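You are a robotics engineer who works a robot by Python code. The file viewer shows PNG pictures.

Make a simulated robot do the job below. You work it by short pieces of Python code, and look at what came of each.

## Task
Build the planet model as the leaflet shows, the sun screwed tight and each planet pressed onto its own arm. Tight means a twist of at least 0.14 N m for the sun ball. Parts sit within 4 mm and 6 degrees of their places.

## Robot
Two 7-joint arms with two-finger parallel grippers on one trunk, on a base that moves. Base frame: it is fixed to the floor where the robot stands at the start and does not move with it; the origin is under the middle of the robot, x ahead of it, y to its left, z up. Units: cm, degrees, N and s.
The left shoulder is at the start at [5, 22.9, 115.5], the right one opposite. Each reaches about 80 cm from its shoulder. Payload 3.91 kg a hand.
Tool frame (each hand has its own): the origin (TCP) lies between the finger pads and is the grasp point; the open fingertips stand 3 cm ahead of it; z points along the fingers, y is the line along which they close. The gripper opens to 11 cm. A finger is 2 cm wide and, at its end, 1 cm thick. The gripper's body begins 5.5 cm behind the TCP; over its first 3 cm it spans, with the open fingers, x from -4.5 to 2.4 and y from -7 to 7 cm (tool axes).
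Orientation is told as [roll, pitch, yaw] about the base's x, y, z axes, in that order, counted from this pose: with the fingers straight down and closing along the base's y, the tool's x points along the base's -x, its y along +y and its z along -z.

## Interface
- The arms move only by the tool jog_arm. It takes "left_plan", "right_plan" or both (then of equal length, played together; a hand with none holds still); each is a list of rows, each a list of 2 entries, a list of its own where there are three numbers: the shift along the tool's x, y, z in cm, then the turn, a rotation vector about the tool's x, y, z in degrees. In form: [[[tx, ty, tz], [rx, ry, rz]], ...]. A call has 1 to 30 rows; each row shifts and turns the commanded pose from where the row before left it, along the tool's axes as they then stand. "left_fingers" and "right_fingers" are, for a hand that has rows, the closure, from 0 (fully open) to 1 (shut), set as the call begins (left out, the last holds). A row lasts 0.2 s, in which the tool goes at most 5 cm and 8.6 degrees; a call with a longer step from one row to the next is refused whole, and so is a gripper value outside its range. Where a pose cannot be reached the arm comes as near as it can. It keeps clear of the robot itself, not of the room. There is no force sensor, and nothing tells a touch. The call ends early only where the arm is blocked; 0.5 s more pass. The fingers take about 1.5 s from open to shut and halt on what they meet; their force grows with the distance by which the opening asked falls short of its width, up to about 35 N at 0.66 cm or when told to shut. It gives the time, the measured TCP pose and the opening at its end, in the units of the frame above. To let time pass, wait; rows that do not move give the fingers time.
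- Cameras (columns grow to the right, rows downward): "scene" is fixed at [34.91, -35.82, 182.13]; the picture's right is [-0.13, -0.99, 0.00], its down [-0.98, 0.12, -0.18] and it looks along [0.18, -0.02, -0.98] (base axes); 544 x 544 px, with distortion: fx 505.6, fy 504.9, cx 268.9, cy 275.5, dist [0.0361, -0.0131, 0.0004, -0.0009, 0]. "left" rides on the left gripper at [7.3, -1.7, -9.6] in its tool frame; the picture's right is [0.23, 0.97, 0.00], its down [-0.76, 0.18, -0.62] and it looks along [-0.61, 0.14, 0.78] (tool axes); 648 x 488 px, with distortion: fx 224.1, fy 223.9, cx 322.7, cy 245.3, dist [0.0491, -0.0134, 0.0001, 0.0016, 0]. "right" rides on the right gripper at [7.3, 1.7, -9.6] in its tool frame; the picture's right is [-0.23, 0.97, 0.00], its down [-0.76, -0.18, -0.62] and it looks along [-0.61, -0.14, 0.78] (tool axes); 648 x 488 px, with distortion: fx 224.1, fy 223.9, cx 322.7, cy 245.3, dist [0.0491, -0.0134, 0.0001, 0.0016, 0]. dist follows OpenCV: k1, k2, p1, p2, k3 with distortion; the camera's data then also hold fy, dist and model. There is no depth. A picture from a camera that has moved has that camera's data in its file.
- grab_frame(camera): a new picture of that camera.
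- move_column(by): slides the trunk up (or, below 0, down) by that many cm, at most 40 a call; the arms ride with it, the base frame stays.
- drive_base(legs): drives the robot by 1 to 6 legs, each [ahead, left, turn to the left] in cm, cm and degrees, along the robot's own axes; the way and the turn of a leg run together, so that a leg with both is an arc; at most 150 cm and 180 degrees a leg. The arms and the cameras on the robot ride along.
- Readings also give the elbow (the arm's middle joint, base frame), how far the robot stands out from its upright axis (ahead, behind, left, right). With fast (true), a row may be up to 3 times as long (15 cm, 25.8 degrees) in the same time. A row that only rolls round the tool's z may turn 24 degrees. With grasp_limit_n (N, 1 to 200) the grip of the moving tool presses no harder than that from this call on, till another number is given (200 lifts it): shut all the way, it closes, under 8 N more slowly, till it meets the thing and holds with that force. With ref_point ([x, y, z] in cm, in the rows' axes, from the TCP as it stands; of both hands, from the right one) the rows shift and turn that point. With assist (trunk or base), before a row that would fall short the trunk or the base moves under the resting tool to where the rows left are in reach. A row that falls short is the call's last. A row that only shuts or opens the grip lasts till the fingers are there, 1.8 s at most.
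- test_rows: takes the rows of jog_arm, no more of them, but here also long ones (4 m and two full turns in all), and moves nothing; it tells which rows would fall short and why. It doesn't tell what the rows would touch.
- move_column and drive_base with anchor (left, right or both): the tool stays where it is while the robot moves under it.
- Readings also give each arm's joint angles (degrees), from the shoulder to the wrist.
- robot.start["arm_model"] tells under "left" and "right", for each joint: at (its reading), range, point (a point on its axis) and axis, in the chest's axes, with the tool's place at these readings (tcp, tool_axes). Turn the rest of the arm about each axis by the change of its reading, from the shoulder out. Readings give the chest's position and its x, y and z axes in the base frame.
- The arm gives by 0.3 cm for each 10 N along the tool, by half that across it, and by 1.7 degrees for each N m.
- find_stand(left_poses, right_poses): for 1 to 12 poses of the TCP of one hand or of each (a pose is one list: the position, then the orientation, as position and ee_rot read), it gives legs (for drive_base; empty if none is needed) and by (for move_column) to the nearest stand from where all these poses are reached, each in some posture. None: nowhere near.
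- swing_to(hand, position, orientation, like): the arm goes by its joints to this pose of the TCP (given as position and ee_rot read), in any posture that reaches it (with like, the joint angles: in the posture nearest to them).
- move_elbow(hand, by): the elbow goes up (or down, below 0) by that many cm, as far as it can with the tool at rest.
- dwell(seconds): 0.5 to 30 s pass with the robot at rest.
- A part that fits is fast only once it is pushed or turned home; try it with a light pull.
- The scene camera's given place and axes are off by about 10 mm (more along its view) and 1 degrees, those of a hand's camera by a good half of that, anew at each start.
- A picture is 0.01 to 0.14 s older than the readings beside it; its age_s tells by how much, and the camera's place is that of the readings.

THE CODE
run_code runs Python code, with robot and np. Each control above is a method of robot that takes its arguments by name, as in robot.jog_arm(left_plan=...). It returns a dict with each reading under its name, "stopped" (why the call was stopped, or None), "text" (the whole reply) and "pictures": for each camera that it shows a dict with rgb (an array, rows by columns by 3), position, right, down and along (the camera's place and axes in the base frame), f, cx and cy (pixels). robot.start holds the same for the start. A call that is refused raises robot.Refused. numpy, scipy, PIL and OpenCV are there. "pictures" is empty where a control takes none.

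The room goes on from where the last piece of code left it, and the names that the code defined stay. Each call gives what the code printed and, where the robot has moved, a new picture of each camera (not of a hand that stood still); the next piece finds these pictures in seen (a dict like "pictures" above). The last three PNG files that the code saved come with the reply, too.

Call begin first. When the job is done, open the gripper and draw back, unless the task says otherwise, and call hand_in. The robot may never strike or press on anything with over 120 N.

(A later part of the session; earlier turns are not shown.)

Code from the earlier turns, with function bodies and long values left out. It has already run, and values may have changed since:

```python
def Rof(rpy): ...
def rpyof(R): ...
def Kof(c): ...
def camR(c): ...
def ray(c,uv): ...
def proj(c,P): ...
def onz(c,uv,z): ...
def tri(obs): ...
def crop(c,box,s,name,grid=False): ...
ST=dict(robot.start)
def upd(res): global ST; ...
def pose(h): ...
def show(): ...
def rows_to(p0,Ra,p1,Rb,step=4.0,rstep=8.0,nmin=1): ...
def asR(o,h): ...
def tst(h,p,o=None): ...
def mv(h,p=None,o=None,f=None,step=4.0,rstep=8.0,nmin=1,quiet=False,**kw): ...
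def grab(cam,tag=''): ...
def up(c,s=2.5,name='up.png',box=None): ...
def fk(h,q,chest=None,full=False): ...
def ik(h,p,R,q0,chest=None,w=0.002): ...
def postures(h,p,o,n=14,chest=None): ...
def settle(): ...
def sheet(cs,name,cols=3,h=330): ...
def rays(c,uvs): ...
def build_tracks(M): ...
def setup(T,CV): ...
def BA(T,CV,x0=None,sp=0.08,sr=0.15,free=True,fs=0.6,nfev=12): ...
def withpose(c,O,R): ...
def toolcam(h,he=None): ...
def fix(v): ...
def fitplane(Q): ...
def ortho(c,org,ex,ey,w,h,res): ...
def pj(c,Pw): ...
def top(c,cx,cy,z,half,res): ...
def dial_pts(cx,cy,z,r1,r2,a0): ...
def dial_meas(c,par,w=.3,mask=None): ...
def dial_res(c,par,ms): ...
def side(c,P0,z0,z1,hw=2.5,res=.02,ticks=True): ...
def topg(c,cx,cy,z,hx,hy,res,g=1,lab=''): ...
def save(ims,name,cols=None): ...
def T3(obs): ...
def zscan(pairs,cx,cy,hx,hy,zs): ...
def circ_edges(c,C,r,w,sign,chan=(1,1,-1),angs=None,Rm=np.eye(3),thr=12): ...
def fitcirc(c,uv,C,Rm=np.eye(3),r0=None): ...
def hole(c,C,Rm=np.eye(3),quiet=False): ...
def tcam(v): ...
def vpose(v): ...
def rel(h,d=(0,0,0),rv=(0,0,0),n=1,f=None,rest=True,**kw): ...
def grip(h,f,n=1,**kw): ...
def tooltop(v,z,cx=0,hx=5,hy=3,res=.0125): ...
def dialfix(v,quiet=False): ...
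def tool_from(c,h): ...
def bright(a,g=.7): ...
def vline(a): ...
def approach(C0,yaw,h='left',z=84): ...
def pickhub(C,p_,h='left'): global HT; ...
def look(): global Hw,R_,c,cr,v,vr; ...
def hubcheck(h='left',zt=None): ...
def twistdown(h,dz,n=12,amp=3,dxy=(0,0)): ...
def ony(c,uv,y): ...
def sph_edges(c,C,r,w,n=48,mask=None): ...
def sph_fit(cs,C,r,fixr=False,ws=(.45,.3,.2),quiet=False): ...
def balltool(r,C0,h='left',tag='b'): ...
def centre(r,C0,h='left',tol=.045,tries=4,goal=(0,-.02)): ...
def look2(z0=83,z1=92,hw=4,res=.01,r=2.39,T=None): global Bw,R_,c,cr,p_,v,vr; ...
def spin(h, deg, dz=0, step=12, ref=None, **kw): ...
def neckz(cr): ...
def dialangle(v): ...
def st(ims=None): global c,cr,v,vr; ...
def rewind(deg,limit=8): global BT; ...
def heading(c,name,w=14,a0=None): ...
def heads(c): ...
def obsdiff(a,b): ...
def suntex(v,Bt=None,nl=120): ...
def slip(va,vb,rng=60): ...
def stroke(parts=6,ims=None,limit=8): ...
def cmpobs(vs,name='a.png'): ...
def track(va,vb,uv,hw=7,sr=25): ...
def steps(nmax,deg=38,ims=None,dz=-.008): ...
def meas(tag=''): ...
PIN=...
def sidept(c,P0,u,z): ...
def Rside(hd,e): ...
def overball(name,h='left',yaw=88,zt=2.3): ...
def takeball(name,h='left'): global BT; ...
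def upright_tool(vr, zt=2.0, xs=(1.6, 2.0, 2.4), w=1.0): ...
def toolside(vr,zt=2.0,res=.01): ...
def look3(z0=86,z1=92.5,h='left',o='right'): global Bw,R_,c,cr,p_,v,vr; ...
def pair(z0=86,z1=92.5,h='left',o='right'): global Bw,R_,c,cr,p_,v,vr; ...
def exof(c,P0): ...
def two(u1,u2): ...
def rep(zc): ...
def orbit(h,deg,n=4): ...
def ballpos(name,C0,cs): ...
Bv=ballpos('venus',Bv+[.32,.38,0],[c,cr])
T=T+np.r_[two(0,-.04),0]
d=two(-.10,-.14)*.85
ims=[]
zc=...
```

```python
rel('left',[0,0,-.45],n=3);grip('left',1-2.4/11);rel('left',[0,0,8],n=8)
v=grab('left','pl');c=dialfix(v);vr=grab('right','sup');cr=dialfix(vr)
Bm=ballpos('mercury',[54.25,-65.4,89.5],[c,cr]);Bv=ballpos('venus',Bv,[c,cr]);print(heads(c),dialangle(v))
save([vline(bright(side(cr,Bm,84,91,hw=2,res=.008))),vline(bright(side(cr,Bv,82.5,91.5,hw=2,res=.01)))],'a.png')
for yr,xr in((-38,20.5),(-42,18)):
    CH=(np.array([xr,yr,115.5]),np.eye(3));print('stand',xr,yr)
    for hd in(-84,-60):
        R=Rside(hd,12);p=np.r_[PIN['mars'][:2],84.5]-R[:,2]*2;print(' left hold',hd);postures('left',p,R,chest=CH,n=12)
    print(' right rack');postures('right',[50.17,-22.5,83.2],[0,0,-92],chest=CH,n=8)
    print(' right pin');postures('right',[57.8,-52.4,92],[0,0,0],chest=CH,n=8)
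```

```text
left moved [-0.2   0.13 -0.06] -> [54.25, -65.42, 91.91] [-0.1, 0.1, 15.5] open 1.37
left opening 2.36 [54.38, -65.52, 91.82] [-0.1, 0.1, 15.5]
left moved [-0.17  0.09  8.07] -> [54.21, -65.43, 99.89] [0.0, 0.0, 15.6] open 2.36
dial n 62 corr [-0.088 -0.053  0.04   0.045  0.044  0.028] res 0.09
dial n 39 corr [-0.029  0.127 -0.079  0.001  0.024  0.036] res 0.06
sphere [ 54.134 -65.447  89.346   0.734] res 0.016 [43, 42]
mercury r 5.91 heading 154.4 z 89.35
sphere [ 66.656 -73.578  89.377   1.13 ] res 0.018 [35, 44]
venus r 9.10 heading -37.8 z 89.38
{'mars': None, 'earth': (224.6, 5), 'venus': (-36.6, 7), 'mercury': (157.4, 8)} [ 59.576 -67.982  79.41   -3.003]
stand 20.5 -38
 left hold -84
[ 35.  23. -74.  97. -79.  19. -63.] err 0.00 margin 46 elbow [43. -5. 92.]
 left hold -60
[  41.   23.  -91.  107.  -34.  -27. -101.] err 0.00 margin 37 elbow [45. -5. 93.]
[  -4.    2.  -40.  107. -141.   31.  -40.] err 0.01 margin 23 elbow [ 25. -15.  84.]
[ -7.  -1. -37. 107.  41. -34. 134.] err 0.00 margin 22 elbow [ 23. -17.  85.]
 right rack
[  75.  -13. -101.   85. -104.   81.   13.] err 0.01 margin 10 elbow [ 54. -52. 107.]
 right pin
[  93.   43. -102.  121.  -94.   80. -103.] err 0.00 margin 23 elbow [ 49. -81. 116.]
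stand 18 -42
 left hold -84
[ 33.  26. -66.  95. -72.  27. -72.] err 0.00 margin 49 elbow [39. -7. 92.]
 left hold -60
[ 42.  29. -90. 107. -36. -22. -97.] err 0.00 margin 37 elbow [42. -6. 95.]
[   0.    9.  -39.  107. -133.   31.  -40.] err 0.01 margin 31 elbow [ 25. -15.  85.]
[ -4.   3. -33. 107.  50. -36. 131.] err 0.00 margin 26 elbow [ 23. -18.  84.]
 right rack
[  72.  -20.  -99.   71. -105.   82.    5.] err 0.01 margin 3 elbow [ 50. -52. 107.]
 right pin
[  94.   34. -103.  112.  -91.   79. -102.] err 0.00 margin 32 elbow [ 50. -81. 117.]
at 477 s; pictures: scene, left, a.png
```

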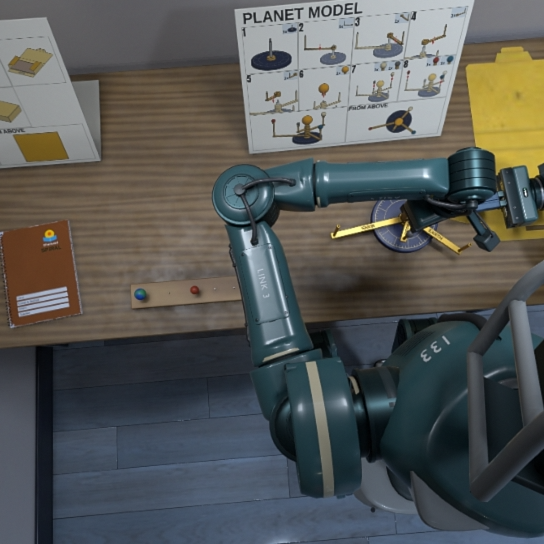

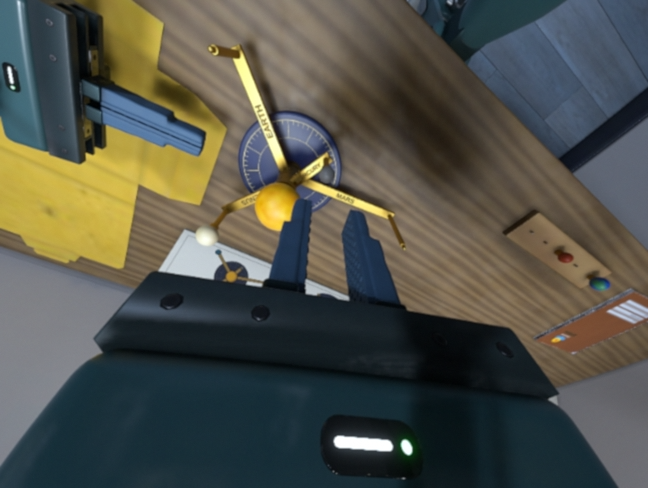

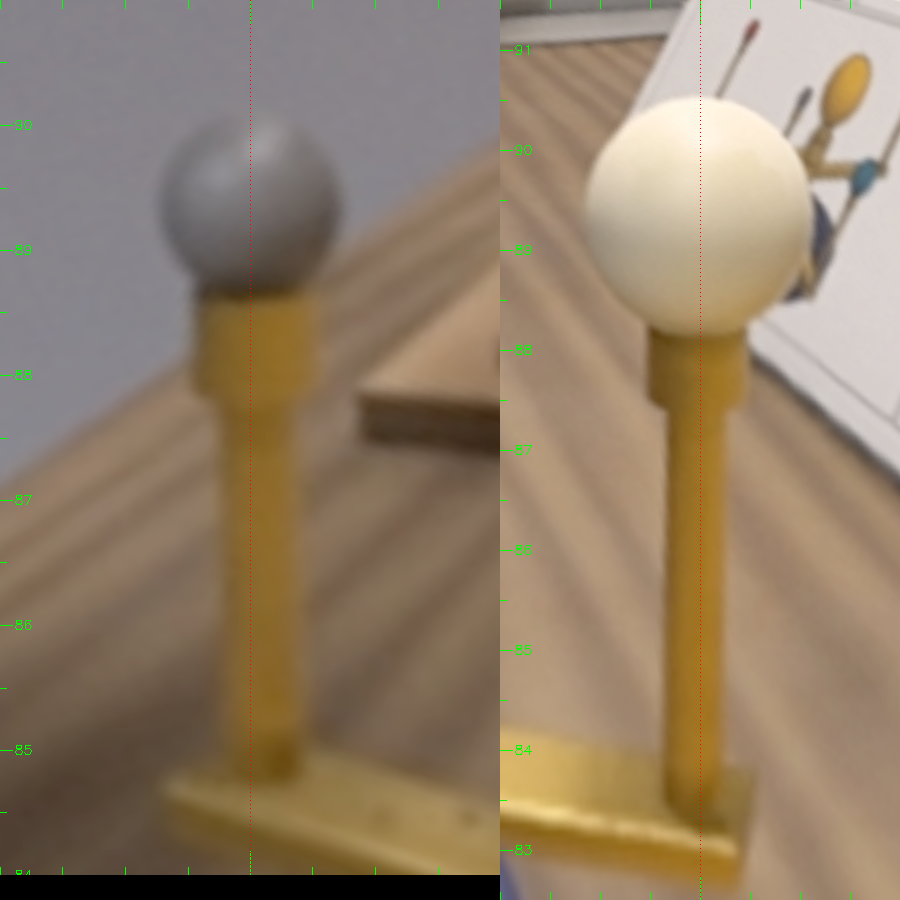

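```python
mv('left',[58,-42,102],[0,0,88]);mv('right',[58,-86,88],Rside(90,10),step=2);mv('right',[56,-88,101],Rside(70,10),step=3);show()
CH=(np.array([13,-47,115.5]),np.eye(3));q0=np.array(ST['right_joint angles'])
for p__,hd in(([48.5,-73,101],70),([49,-62,101],35),([49,-53,99],5),([49,-53.2,86.5],5),([55.8,-52.6,85],5)):
    q0,e_,m_=ik('right',np.array(p__,float),Rside(hd,10),q0,CH);a_,B_,pts=fk('right',q0,CH,True);print(np.round(q0),round(e_,2),round(m_),'elbow',np.round(pts[3]),'wrist',np.round(pts[5]))
print(ik('left',np.array([57.8,-52.4,91.5]),Rof([0,0,95]),np.array([83,11,-85,100,-95,95,0.]),CH))
```

```text
left at [ 58.28 -41.97 101.85] [0.1, 0.4, 87.9] err [ 0.28  0.03 -0.15] rot err 0.42 open 2.36
right at [ 58.04 -86.12  88.02] [1.0, 80.2, -88.9] err [ 0.04 -0.12  0.02] rot err 0.29 open 0.0
right at [ 55.8  -87.67 101.29] [0.5, 79.8, -109.6] err [-0.2   0.33  0.29] rot err 0.24 open 0.0
left [58.3, -42.0, 101.84] [0.2, 0.3, 87.7] open 2.36 q [86.2, 54.6, -74.6, 121.8, -85.0, 101.4, -24.7] elb [45.32, -15.55, 114.74]
right [55.8, -87.67, 101.29] [0.5, 79.8, -109.6] open 0.0 q [-32.3, 66.3, 23.4, 122.2, -37.3, 50.6, -79.5] elb [20.66, -113.82, 104.45]
t 482.5 robot [20.51, -62.11, -0.0] chest [20.48, -62.49, 115.37]
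[-25.  57.  23. 121. -47.  59. -72.] 0.0 23 elbow [ 13. -96. 100.] wrist [ 42. -91. 104.]
[ -19.   16.    6.  144. -121.   48.  -30.] 2.41 0 elbow [ 10. -79.  87.] wrist [ 36. -74. 102.]
[ -43.  -23.  -25.  141. -164.   20.  -48.] 3.66 0 elbow [  0. -57.  94.] wrist [ 30. -58.  98.]
[ -42.  -23.  -19.  124. -164.    6.  -46.] 0.57 0 elbow [  0. -57.  93.] wrist [ 30. -55.  89.]
[ -27.  -23.  -13.  113. -164.    9.  -42.] 1.27 0 elbow [  7. -57.  89.] wrist [ 37. -56.  87.]
(array([ 88.866,   3.989, -97.74 ,  80.684, -89.854,  82.092,  -8.241]), np.float64(0.002807818667892164), np.float64(26.988696812408428))
at 482 s; pictures: scene, right, left
```

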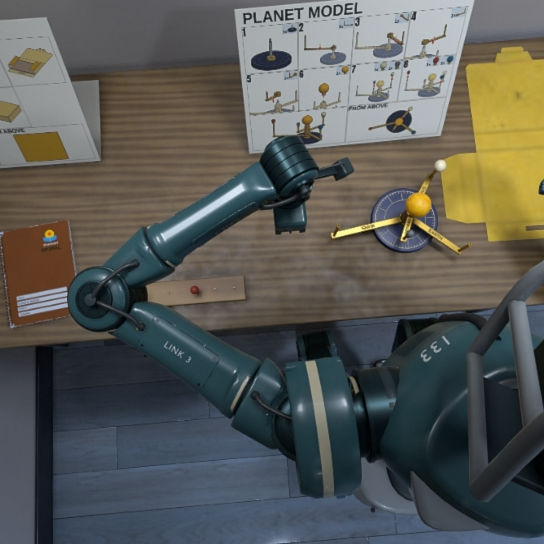

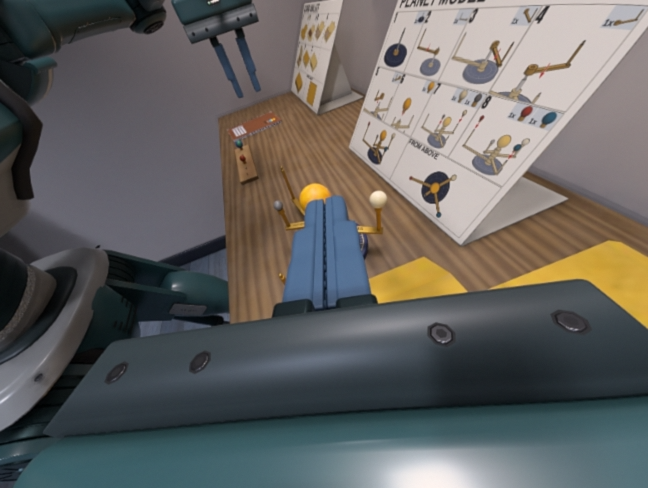

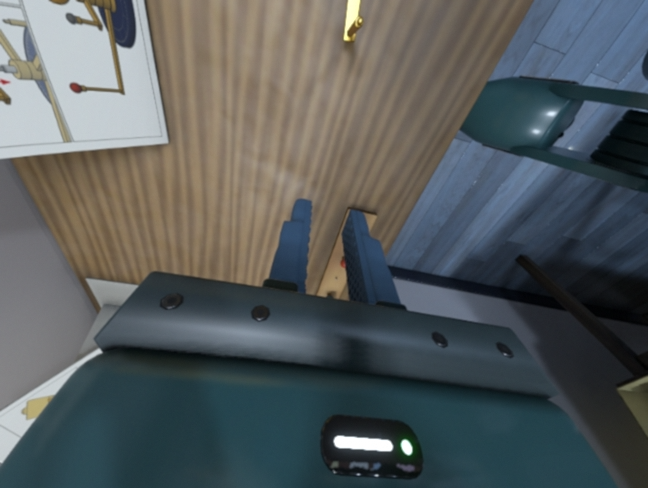

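```python
T=np.array([50.7,-77.05,87.95]);Rv=Rside(70,10);pg=np.r_[T[:2],84.8]-Rv[:,2]*2
t=tst('right',pg-Rv[:,2]*7,Rv);print(t);assert 'every' in t
mv('right',pg-Rv[:,2]*7+[0,0,10],Rv,f=.78,step=2.5);mv('right',pg-Rv[:,2]*7,Rv,step=2);settle()
mv('left',[53,-14,98],[0,0,88]);v,BT=overball('earth')
vr=grab('right','sup');cr=dialfix(vr);save([vline(bright(side(cr,T,81,90,hw=3,res=.01)))],'b.png');show()
```

```text
every row is in reach
right at [ 47.76 -85.55  96.18] [0.8, 79.8, -109.3] err [ 0.091 -0.171 -0.183] rot err 0.26 open 2.39
right at [ 47.69 -85.12  86.44] [0.2, 80.4, -109.8] err [0.021 0.259 0.077] rot err 0.4 open 2.39
left at [ 52.91 -13.88  97.98] [0.1, -0.3, 88.1] err [-0.09  0.12 -0.02] rot err 0.33 open 2.36
every row is in reach
left at [ 50.82 -11.73  91.96] [-0.3, 0.2, 88.0] err [ 0.093 -0.222 -0.04 ] rot err 0.36 open 3.95
sphere [ 50.709 -11.474  80.986   1.175] res 0.007 [48]
at rack height [ 50.718 -11.512  81.092]
left at [ 50.67 -11.3   85.98] [-0.2, 0.2, 88.0] err [-0.057  0.208  0.088] rot err 0.28 open 3.95
sphere [ 50.567 -11.495  81.033   1.175] res 0.006 [48]
at rack height [ 50.576 -11.525  81.092] tcp [ 50.511 -11.371  85.965] [-0.04   0.25  88.101]
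left moved [-0.03 -0.43 -2.64] -> [50.63, -11.75, 83.34] [0.3, -0.3, 87.9] open 3.95
ball in tool [-0.113 -0.07   2.325]
dial n 65 corr [-0.054 -0.001 -0.082  0.012 -0.055 -0.026] res 0.05
left [50.63, -11.75, 83.34] [0.3, -0.3, 87.9] open 3.95 q [63.5, 96.9, -90.5, 106.7, -95.4, 63.8, -80.6] elb [24.17, -8.17, 116.0]
right [47.7, -85.12, 86.43] [0.1, 80.3, -109.9] open 2.39 q [-41.3, 46.9, 10.6, 118.2, -49.3, 55.0, -100.2] elb [13.01, -108.25, 98.32]
t 492.5 robot [20.51, -62.12, -0.0] chest [20.57, -62.41, 115.18]
at 493 s; pictures: scene, right, left, a.png, b.png
```

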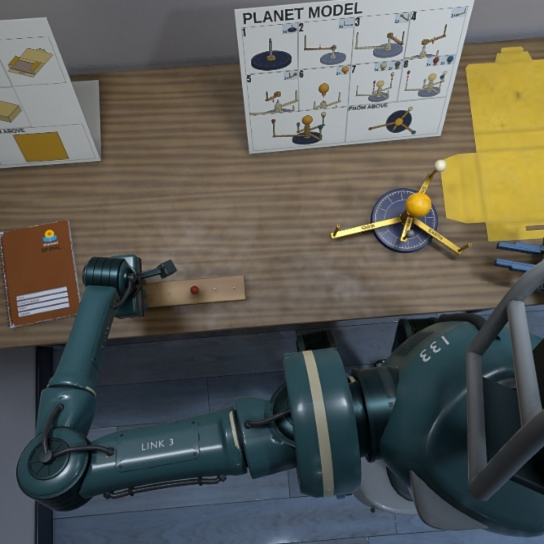

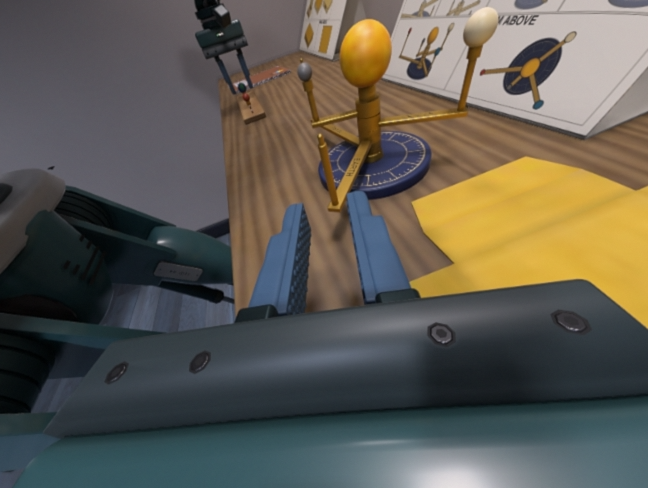

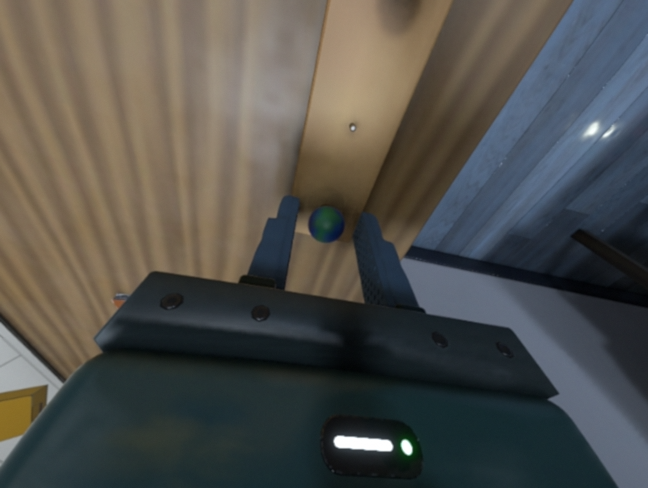

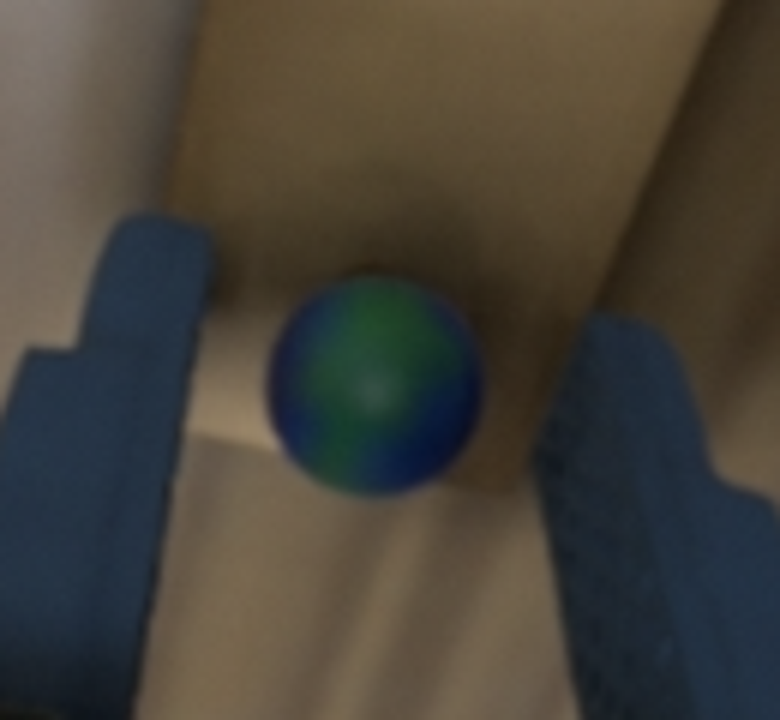

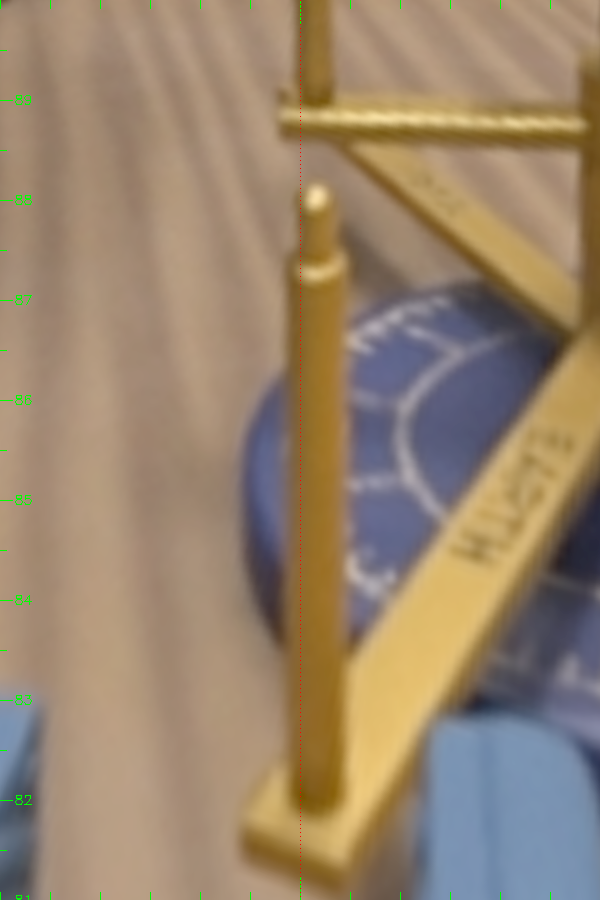

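```python
T=np.array([50.84,-77.18,88.05])
v,BT=centre(1.175,BT,tol=.04,goal=(0,-.02));BT0=BT.copy()
takeball('earth')
mv('left',[52,-15,100],[0,0,88],step=3);mv('left',[54,-55,101],[0,0,160],step=3)
t=tst('left',[T[0],T[1],94.5],[0,0,160]);print(t);assert 'every' in t
mv('left',[T[0],T[1],100],[0,0,160],step=3);mv('left',[T[0],T[1],94.6],[0,0,160],step=1.5);settle()
vr=grab('right','sup');cr=dialfix(vr);pa,Ra=tool_from(cr,'right');G=np.r_[T[:2],84.8];print('y axis',Ra[:,1])
rel('right',G-Rv[:,2]*2.0-pa,n=8);ims=pair(85.5,93);pa,Ra=tool_from(cr,'right');print('upright in tool',Ra.T@(G-pa),upright_tool(vr));show()
save([toolside(vr)]+ims,'a.png')
```

```text
ball in tool [-0.129 -0.064  2.341]
left moved [0.08 0.07 0.02] -> [50.71, -11.68, 83.36] [0.3, -0.3, 87.9] open 3.95
ball in tool [-0.023  0.048  2.332]
left moved [-0.1   0.21  0.02] -> [50.61, -11.47, 83.38] [0.3, -0.3, 87.9] open 3.95
ball in tool [ 0.084 -0.047  2.332]
left moved [ 0.08 -0.11 -0.01] -> [50.69, -11.58, 83.37] [0.3, -0.3, 87.9] open 3.95
ball in tool [-0.003 -0.064  2.319]
left moved [0.04 0.04 0.06] -> [50.73, -11.54, 83.43] [0.3, -0.3, 87.9] open 3.95
left opening 2.25 [50.73, -11.54, 83.43] [0.3, -0.3, 87.9]
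ball in tool [ 0.011 -0.005  2.292]
left moved [0.07 0.   2.42] -> [50.8, -11.54, 85.85] [0.3, -0.3, 87.9] open 2.25
ball in tool [-0.098  0.     2.435]
left at [ 51.82 -14.98  99.75] [0.1, 0.2, 88.0] err [-0.18  0.02 -0.25] rot err 0.22 open 2.25
left at [ 54.19 -55.02 101.04] [-0.4, 0.2, 160.0] err [ 0.19 -0.02  0.04] rot err 0.45 open 2.25
every row is in reach
left at [ 50.89 -77.25  99.78] [0.0, 0.3, 159.7] err [ 0.05 -0.07 -0.22] rot err 0.42 open 2.25
left at [ 50.56 -77.14  94.84] [0.1, -0.3, 159.8] err [-0.28  0.04  0.24] rot err 0.37 open 2.25
dial n 64 corr [-0.058 -0.001 -0.091  0.013 -0.07  -0.028] res 0.05
y axis [ 0.939 -0.344  0.001]
right moved [ 2.36  6.   -1.22] -> [50.06, -79.12, 85.21] [0.1, 80.3, -109.9] open 2.39
dial n 55 corr [-0.03   0.131 -0.101 -0.012 -0.011  0.131] res 0.05
dial n 74 corr [-0.054  0.016 -0.019 -0.055  0.029  0.037] res 0.08
ball world [ 50.443 -77.107  92.358] off [-0.397  0.073  4.308] rpy [  0.151  -0.238 160.491] | holder [ 50.041 -79.143  85.1  ]
upright in tool [0.064 0.076 2.138] [0.09 0.09 0.12]
left [50.55, -77.15, 94.88] [0.1, -0.2, 160.3] open 2.25 q [86.0, -10.9, -89.9, 92.1, -93.7, 91.0, 83.5] elb [55.79, -47.36, 113.2]
right [50.06, -79.12, 85.21] [0.1, 80.3, -109.9] open 2.39 q [-29.2, 45.9, -5.4, 118.4, -56.8, 45.3, -95.9] elb [16.62, -107.28, 95.67]
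t 512.1 robot [20.51, -62.12, -0.0] chest [20.41, -62.49, 115.52]
at 512 s; pictures: scene, right, left, b.png, a.png
```

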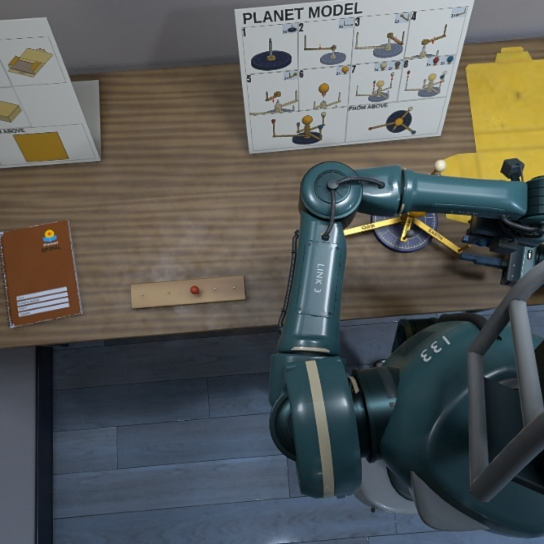

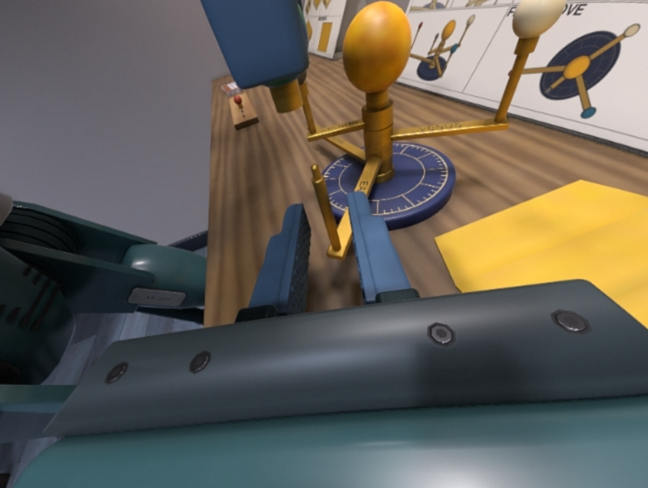

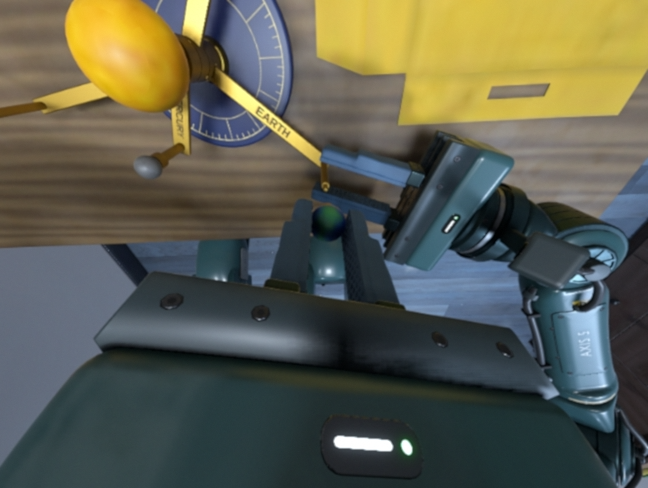

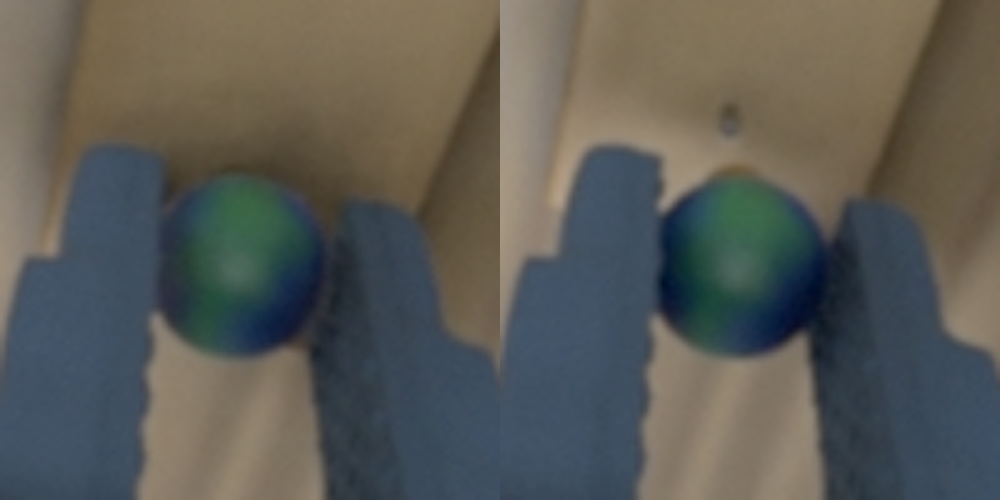

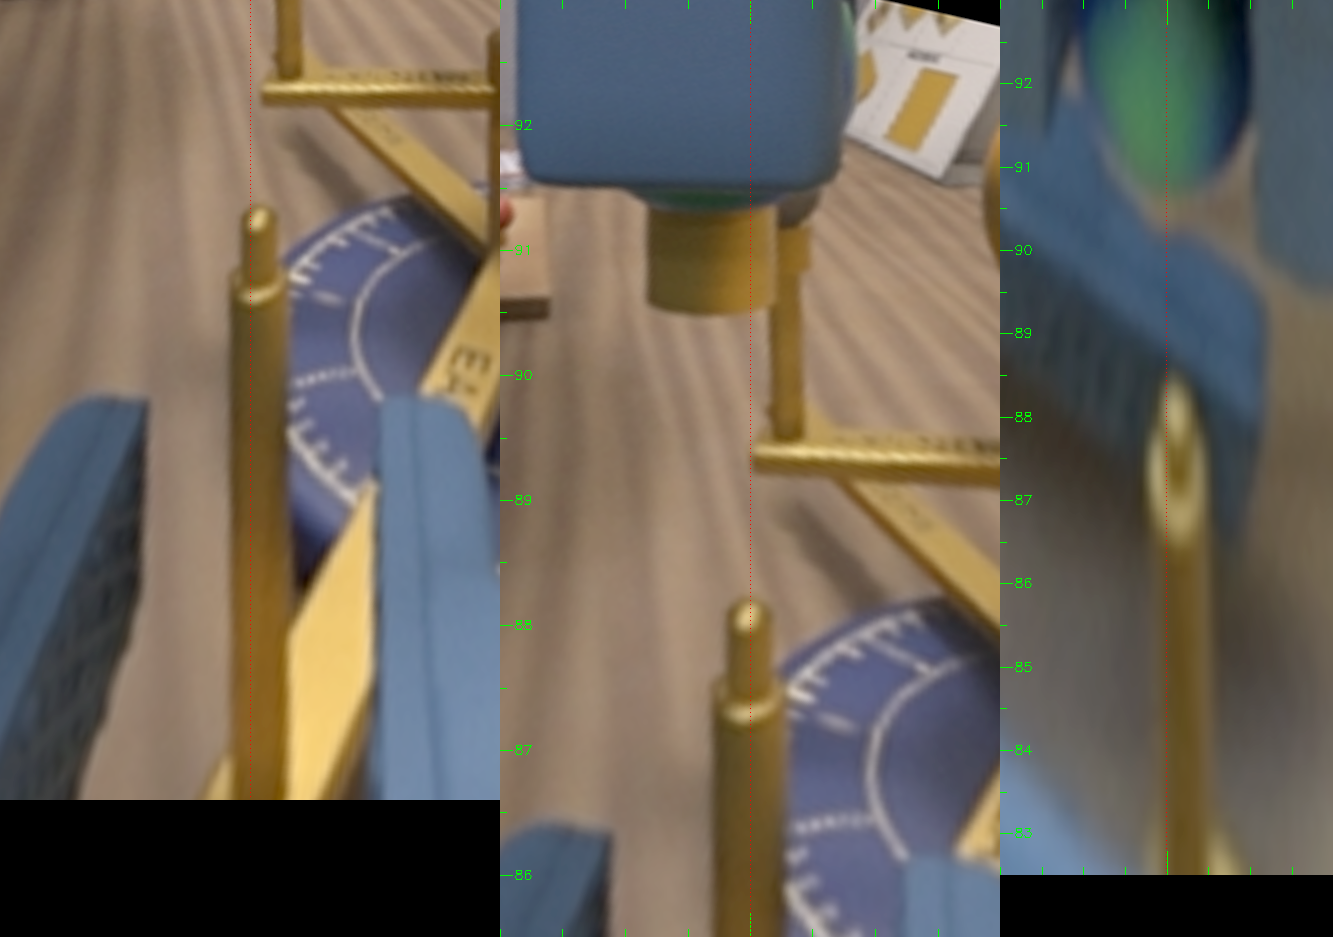

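```python
BT=np.array([0.0,-.015,2.31])
rel('right',pose('right')[1]@np.array([0,.06,.25]),n=2)
grip('right',0.9,grasp_limit_n=7);grip('right',1.0,grasp_limit_n=7);grip('right',1.0,grasp_limit_n=30)
T=T+np.r_[two(0,.13),0]
save(pair(85.5,93),'a.png')
```

```text
right moved [ 0.17  0.15 -0.08] -> [50.23, -78.97, 85.13] [0.1, 80.3, -109.9] open 2.39
right opening 1.09 [50.22, -78.97, 85.13] [0.1, 80.3, -109.9]
right opening 0.57 [50.23, -78.98, 85.13] [0.0, 80.3, -110.0]
right opening 0.53 [50.24, -79.0, 85.13] [0.1, 80.3, -110.0]
dial n 55 corr [-0.036  0.138 -0.096 -0.009 -0.01   0.137] res 0.06
dial n 75 corr [-0.031  0.066 -0.097 -0.055 -0.026 -0.031] res 0.07
ball world [ 50.537 -77.132  92.484] off [-0.333 -0.081  4.434] rpy [  0.146  -0.245 160.49 ] | holder [ 50.257 -78.98   84.988]
at 518 s; pictures: scene, right, a.png
```

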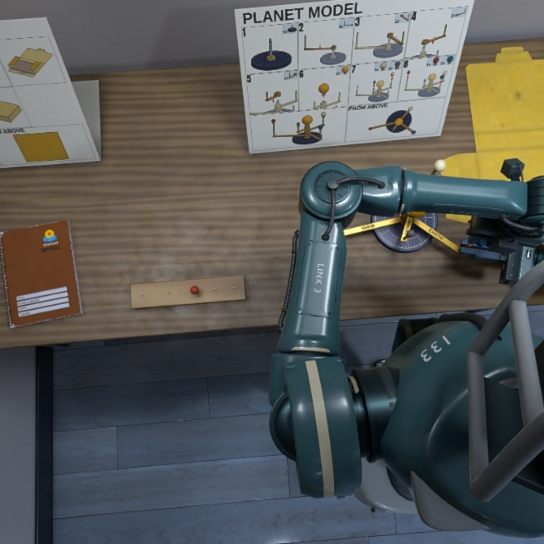

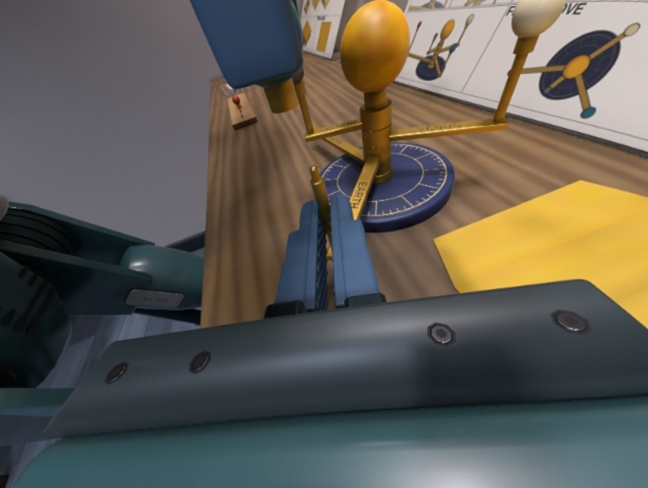

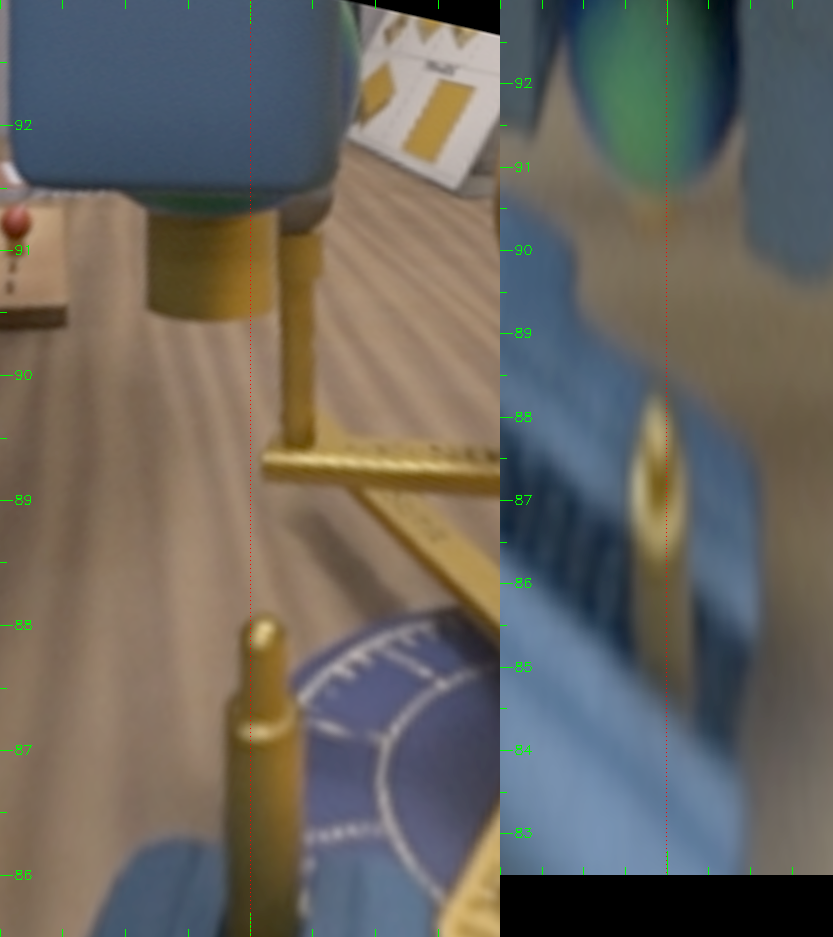

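```python
T=T+np.r_[two(.11,-.14),0]
rel('right',[0,0,.25],n=2);d=two(.42,0.02)
rel('left',[d[0],d[1],-1.5],n=5);save(pair(86,92),'a.png')
```

```text
right moved [0.11 0.   0.  ] -> [50.35, -79.0, 85.13] [-0.7, 79.9, -110.8] open 0.53
left moved [ 0.37 -0.01 -1.49] -> [50.93, -77.16, 93.39] [0.1, -0.3, 160.3] open 2.25
dial n 57 corr [-0.038  0.101  0.016 -0.051 -0.022  0.203] res 0.06
dial n 74 corr [-0.054  0.105 -0.018 -0.051 -0.015 -0.023] res 0.09
ball world [ 50.912 -77.086  91.075] off [-0.039  0.112  3.025] rpy [  0.15   -0.273 160.508] | holder [ 50.281 -78.976  85.173]
at 521 s; pictures: scene, left, a.png
```

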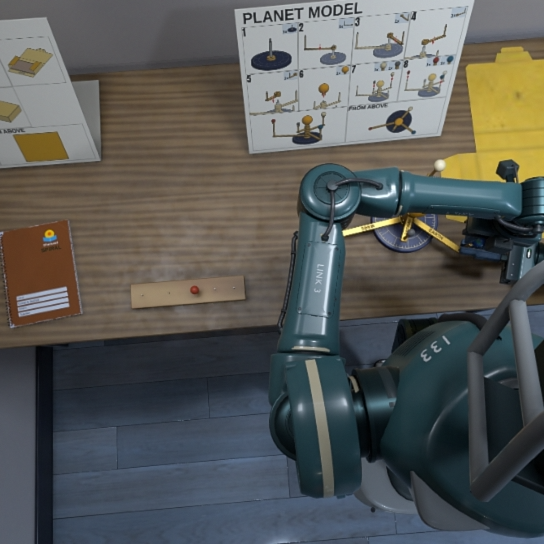

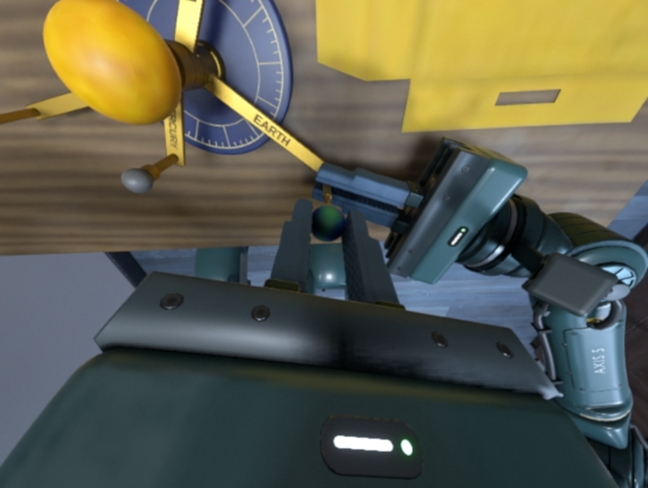

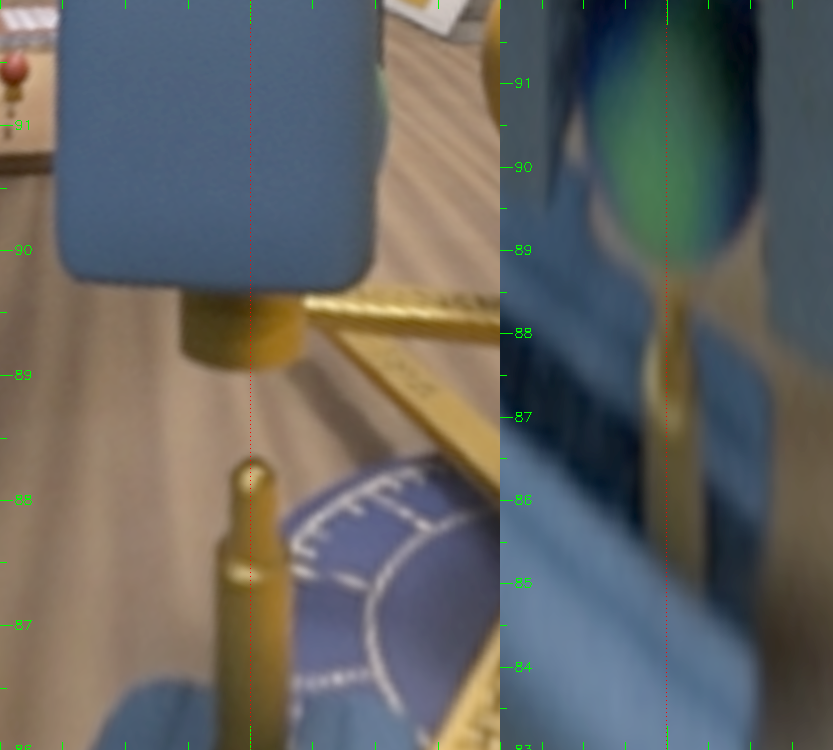

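```python
T=T+np.r_[two(.03,.07),0];d=two(.075,-.05)
rel('left',[d[0],d[1],-.65],n=3);save(pair(86,92),'a.png')
```

```text
left moved [ 0.15  0.01 -0.59] -> [51.08, -77.15, 92.8] [0.1, -0.3, 160.3] open 2.25
dial n 57 corr [-0.057  0.102 -0.03  -0.036 -0.01   0.175] res 0.06
dial n 74 corr [-0.048  0.109 -0.02  -0.039 -0.016 -0.026] res 0.08
ball world [ 51.023 -77.197  90.435] off [ 0.027 -0.066  2.385] rpy [  0.174  -0.28  160.519] | holder [ 50.281 -78.974  85.17 ]
at 522 s; pictures: scene, left, a.png
```

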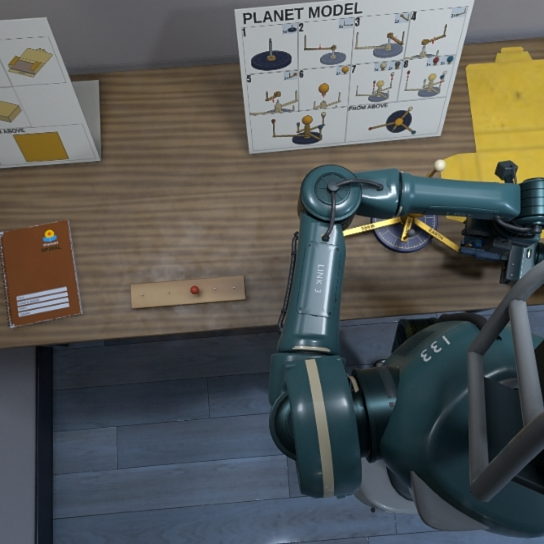

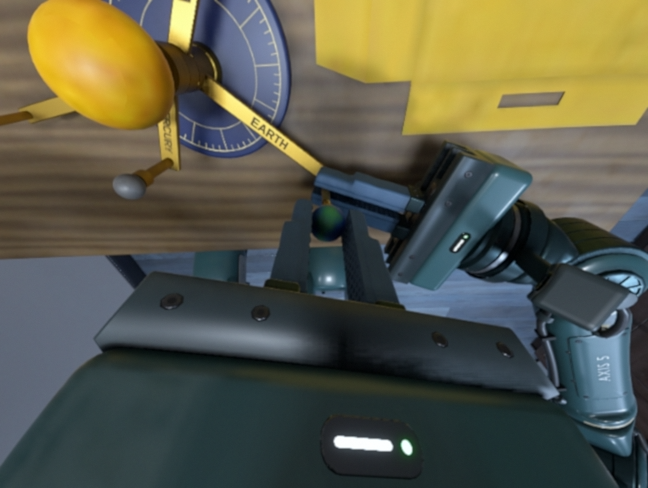

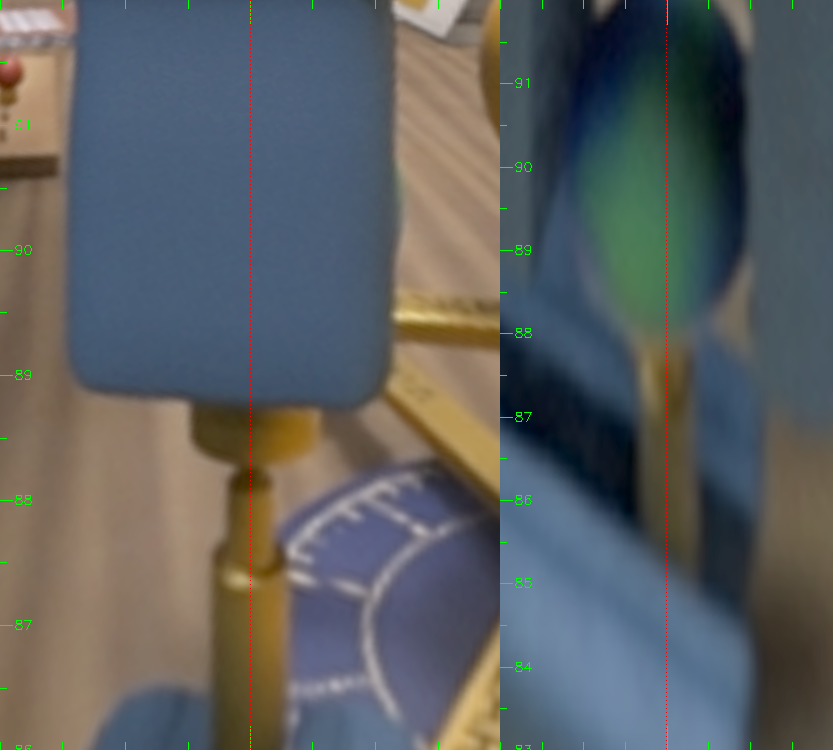

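```python
ims=[];zc=Bw[2];d=two(-.025,.03)
for k,dz in enumerate((.55,.4,.3,.35)):
    rel('left',[d[0]*(k==0),d[1]*(k==0),-dz],n=3);zc-=dz;ims.append(rep(zc))
    if k==0 and Bw[2]-zc>.2: break
save(ims,'a.png')
```

```text
left moved [-0.03  0.1  -0.63] -> [51.05, -77.05, 92.17] [0.0, -0.3, 160.3] open 2.25
dial n 58 corr [ 0.017  0.056 -0.039 -0.062 -0.008  0.094] res 0.06
dial n 70 corr [-0.051  0.093 -0.02  -0.045 -0.008  0.002] res 0.07
ball world [ 50.996 -77.113  89.855] off [0.    0.017 1.805] rpy [  0.15   -0.269 160.524] | holder [ 50.278 -78.972  85.202]
   lag -0.03 ball-holder 4.65
left moved [ 0.08 -0.08 -0.28] -> [51.13, -77.13, 91.89] [0.1, -0.3, 160.3] open 2.25
dial n 58 corr [-0.038  0.103 -0.047 -0.039  0.009  0.142] res 0.04
dial n 70 corr [-0.042  0.099 -0.026 -0.035 -0.024 -0.021] res 0.07
ball world [ 51.018 -77.115  89.532] off [0.021 0.015 1.482] rpy [  0.224  -0.274 160.531] | holder [ 50.276 -78.968  85.199]
   lag 0.05 ball-holder 4.33
left moved [ 0.01  0.02 -0.17] -> [51.14, -77.11, 91.72] [-0.1, -0.2, 160.3] open 2.25
dial n 58 corr [-0.067  0.027  0.001 -0.092 -0.012  0.218] res 0.05
dial n 70 corr [-0.054  0.116 -0.013 -0.066 -0.032 -0.02 ] res 0.08
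ball world [ 50.995 -77.138  89.406] off [-0.001 -0.008  1.356] rpy [ -0.03   -0.29  160.527] | holder [ 50.277 -78.966  85.149]
   lag 0.22 ball-holder 4.26
left moved [-0.11 -0.11 -0.05] -> [51.03, -77.22, 91.67] [-0.2, -0.2, 160.4] open 2.25
dial n 58 corr [-0.081  0.087 -0.066 -0.085  0.014  0.248] res 0.05
dial n 70 corr [-0.071  0.051 -0.076 -0.059 -0.033 -0.025] res 0.07
ball world [ 50.985 -77.155  89.319] off [-0.012 -0.025  1.269] rpy [ -0.116  -0.24  160.533] | holder [ 50.269 -78.978  85.054]
   lag 0.48 ball-holder 4.26
at 528 s; pictures: scene, left, a.png
```

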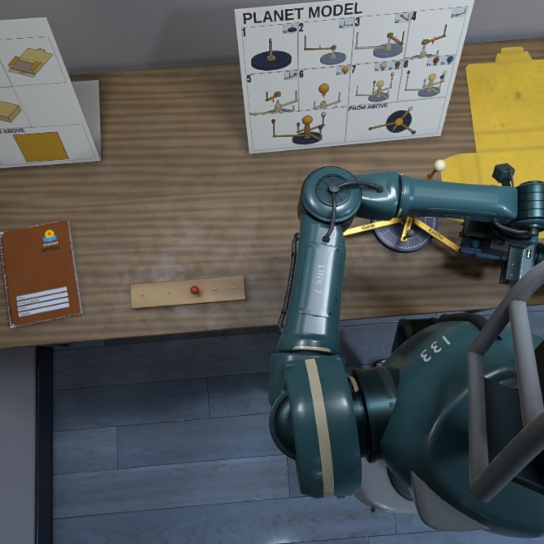

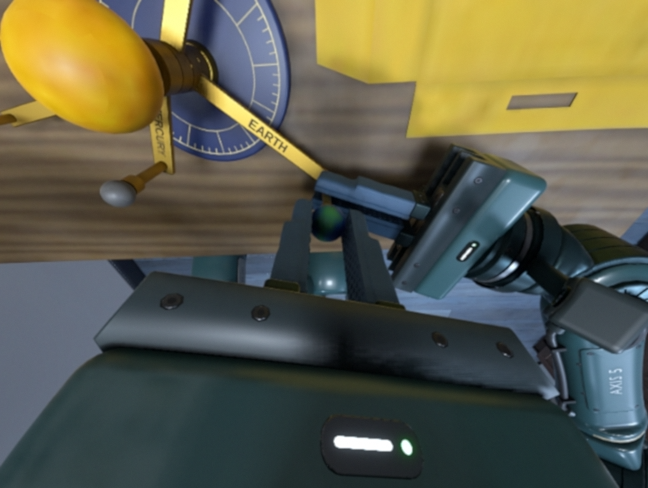

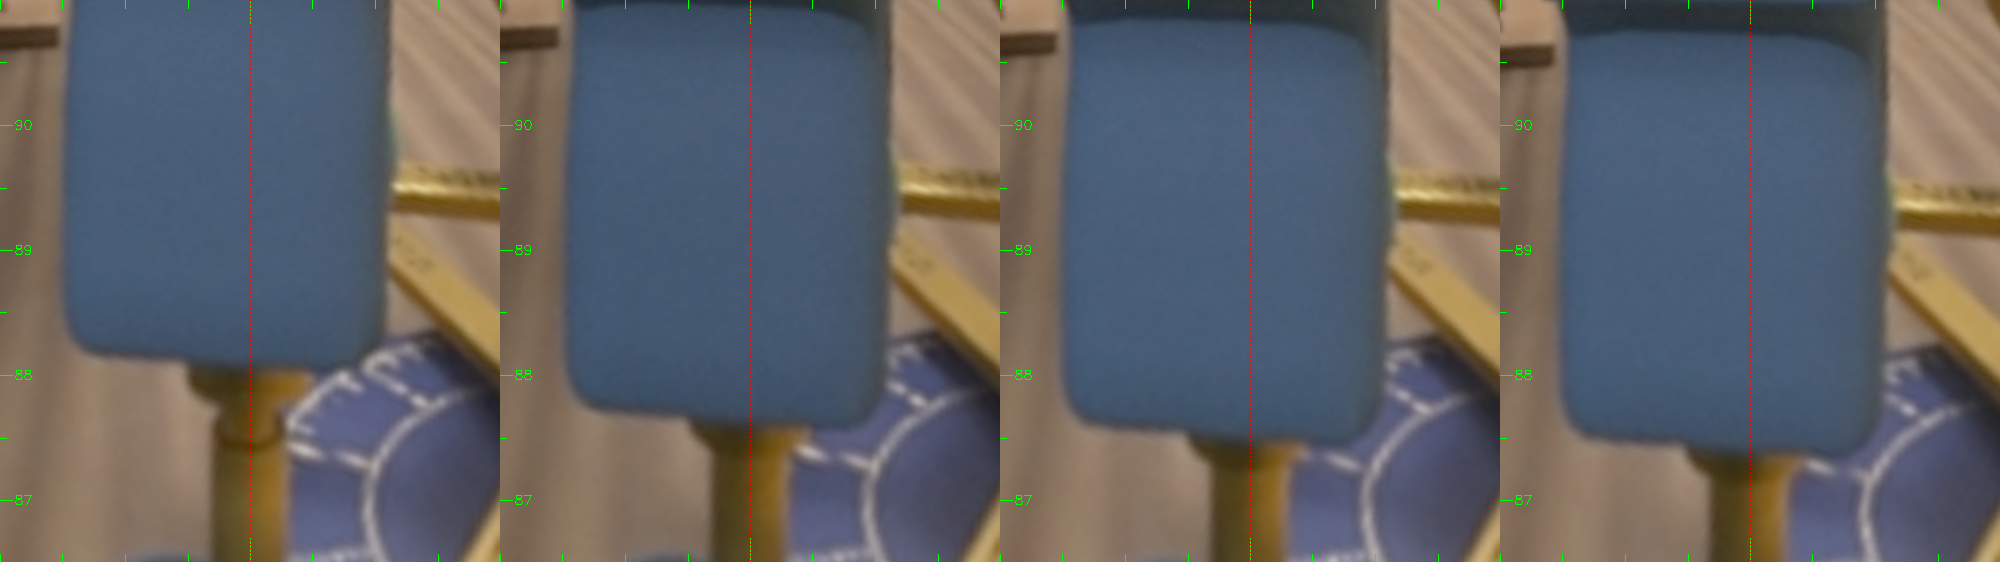

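```python
ims=[]
for z_ in(89.45,89.65):
    rel('left',[0,0,z_-zc],n=3);zc=z_;ims.append(rep(zc))
rel('left',[0,0,-.4],n=2);zc-=.4;ims.append(rep(zc))
grip('left',1-3.7/11);rel('left',[0,0,8],n=7)
v=grab('left','pl');c=dialfix(v);vr=grab('right','sup');cr=dialfix(vr);Be=ballpos('earth',[51,-77.13,89.45],[c,cr]);Bm=ballpos('mercury',Bm,[c,cr]);print(heads(c),dialangle(vr))
ims.append(vline(bright(side(cr,Be,86,91.5,hw=2,res=.008))));save(ims,'a.png')
```

```text
left moved [ 0.06 -0.05  0.14] -> [51.09, -77.27, 91.81] [-0.3, -0.5, 160.4] open 2.25
dial n 58 corr [-0.053  0.084 -0.022 -0.085  0.018  0.228] res 0.05
dial n 68 corr [-0.083  0.123 -0.073 -0.027  0.011 -0.004] res 0.07
ball world [ 51.042 -77.169  89.48 ] off [ 0.045 -0.039  1.43 ] rpy [ -0.218  -0.502 160.54 ] | holder [ 50.306 -78.99   85.217]
   lag 0.03 ball-holder 4.26
left moved [-0.04  0.06  0.04] -> [51.05, -77.21, 91.85] [0.0, -0.3, 160.3] open 2.25
dial n 58 corr [-0.003  0.182  0.028 -0.047  0.019  0.199] res 0.05
dial n 69 corr [-0.05   0.128 -0.063 -0.005  0.033  0.044] res 0.09
ball world [ 51.002 -77.107  89.535] off [0.006 0.023 1.485] rpy [  0.02   -0.322 160.485] | holder [ 50.281 -78.96   85.252]
   lag -0.11 ball-holder 4.28
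left moved [-0.01  0.08 -0.11] -> [51.04, -77.13, 91.74] [0.0, -0.3, 160.3] open 2.25
dial n 58 corr [-0.116  0.111  0.006 -0.05   0.017  0.127] res 0.06
dial n 71 corr [ 0.008  0.018 -0.06   0.009 -0.049 -0.018] res 0.07
ball world [ 51.013 -77.118  89.438] off [0.017 0.012 1.388] rpy [ -0.01   -0.317 160.516] | holder [ 50.278 -78.95   85.165]
   lag 0.19 ball-holder 4.27
left opening 3.65 [51.07, -77.13, 91.48] [0.0, -0.3, 160.3]
left moved [-0.12  0.    7.92] -> [50.95, -77.13, 99.4] [0.0, -0.3, 160.3] open 3.65
dial n 60 corr [-0.023  0.025 -0.013 -0.066  0.007  0.179] res 0.07
dial n 70 corr [ 0.09   0.064 -0.053 -0.081  0.036 -0.006] res 0.08
sphere [ 50.985 -77.14   89.481   1.175] res 0.012 [41, 47]
earth r 12.46 heading -132.9 z 89.48
sphere [ 54.259 -65.556  89.575   0.734] res 0.012 [40, 47]
mercury r 5.75 heading 154.8 z 89.58
{'mars': (96.4, 11), 'earth': (226.6, 10), 'venus': (-36.4, 4), 'mercury': (153.5, 8)} [ 59.373 -68.06   79.533  -2.945]
at 535 s; pictures: scene, left, a.png
```

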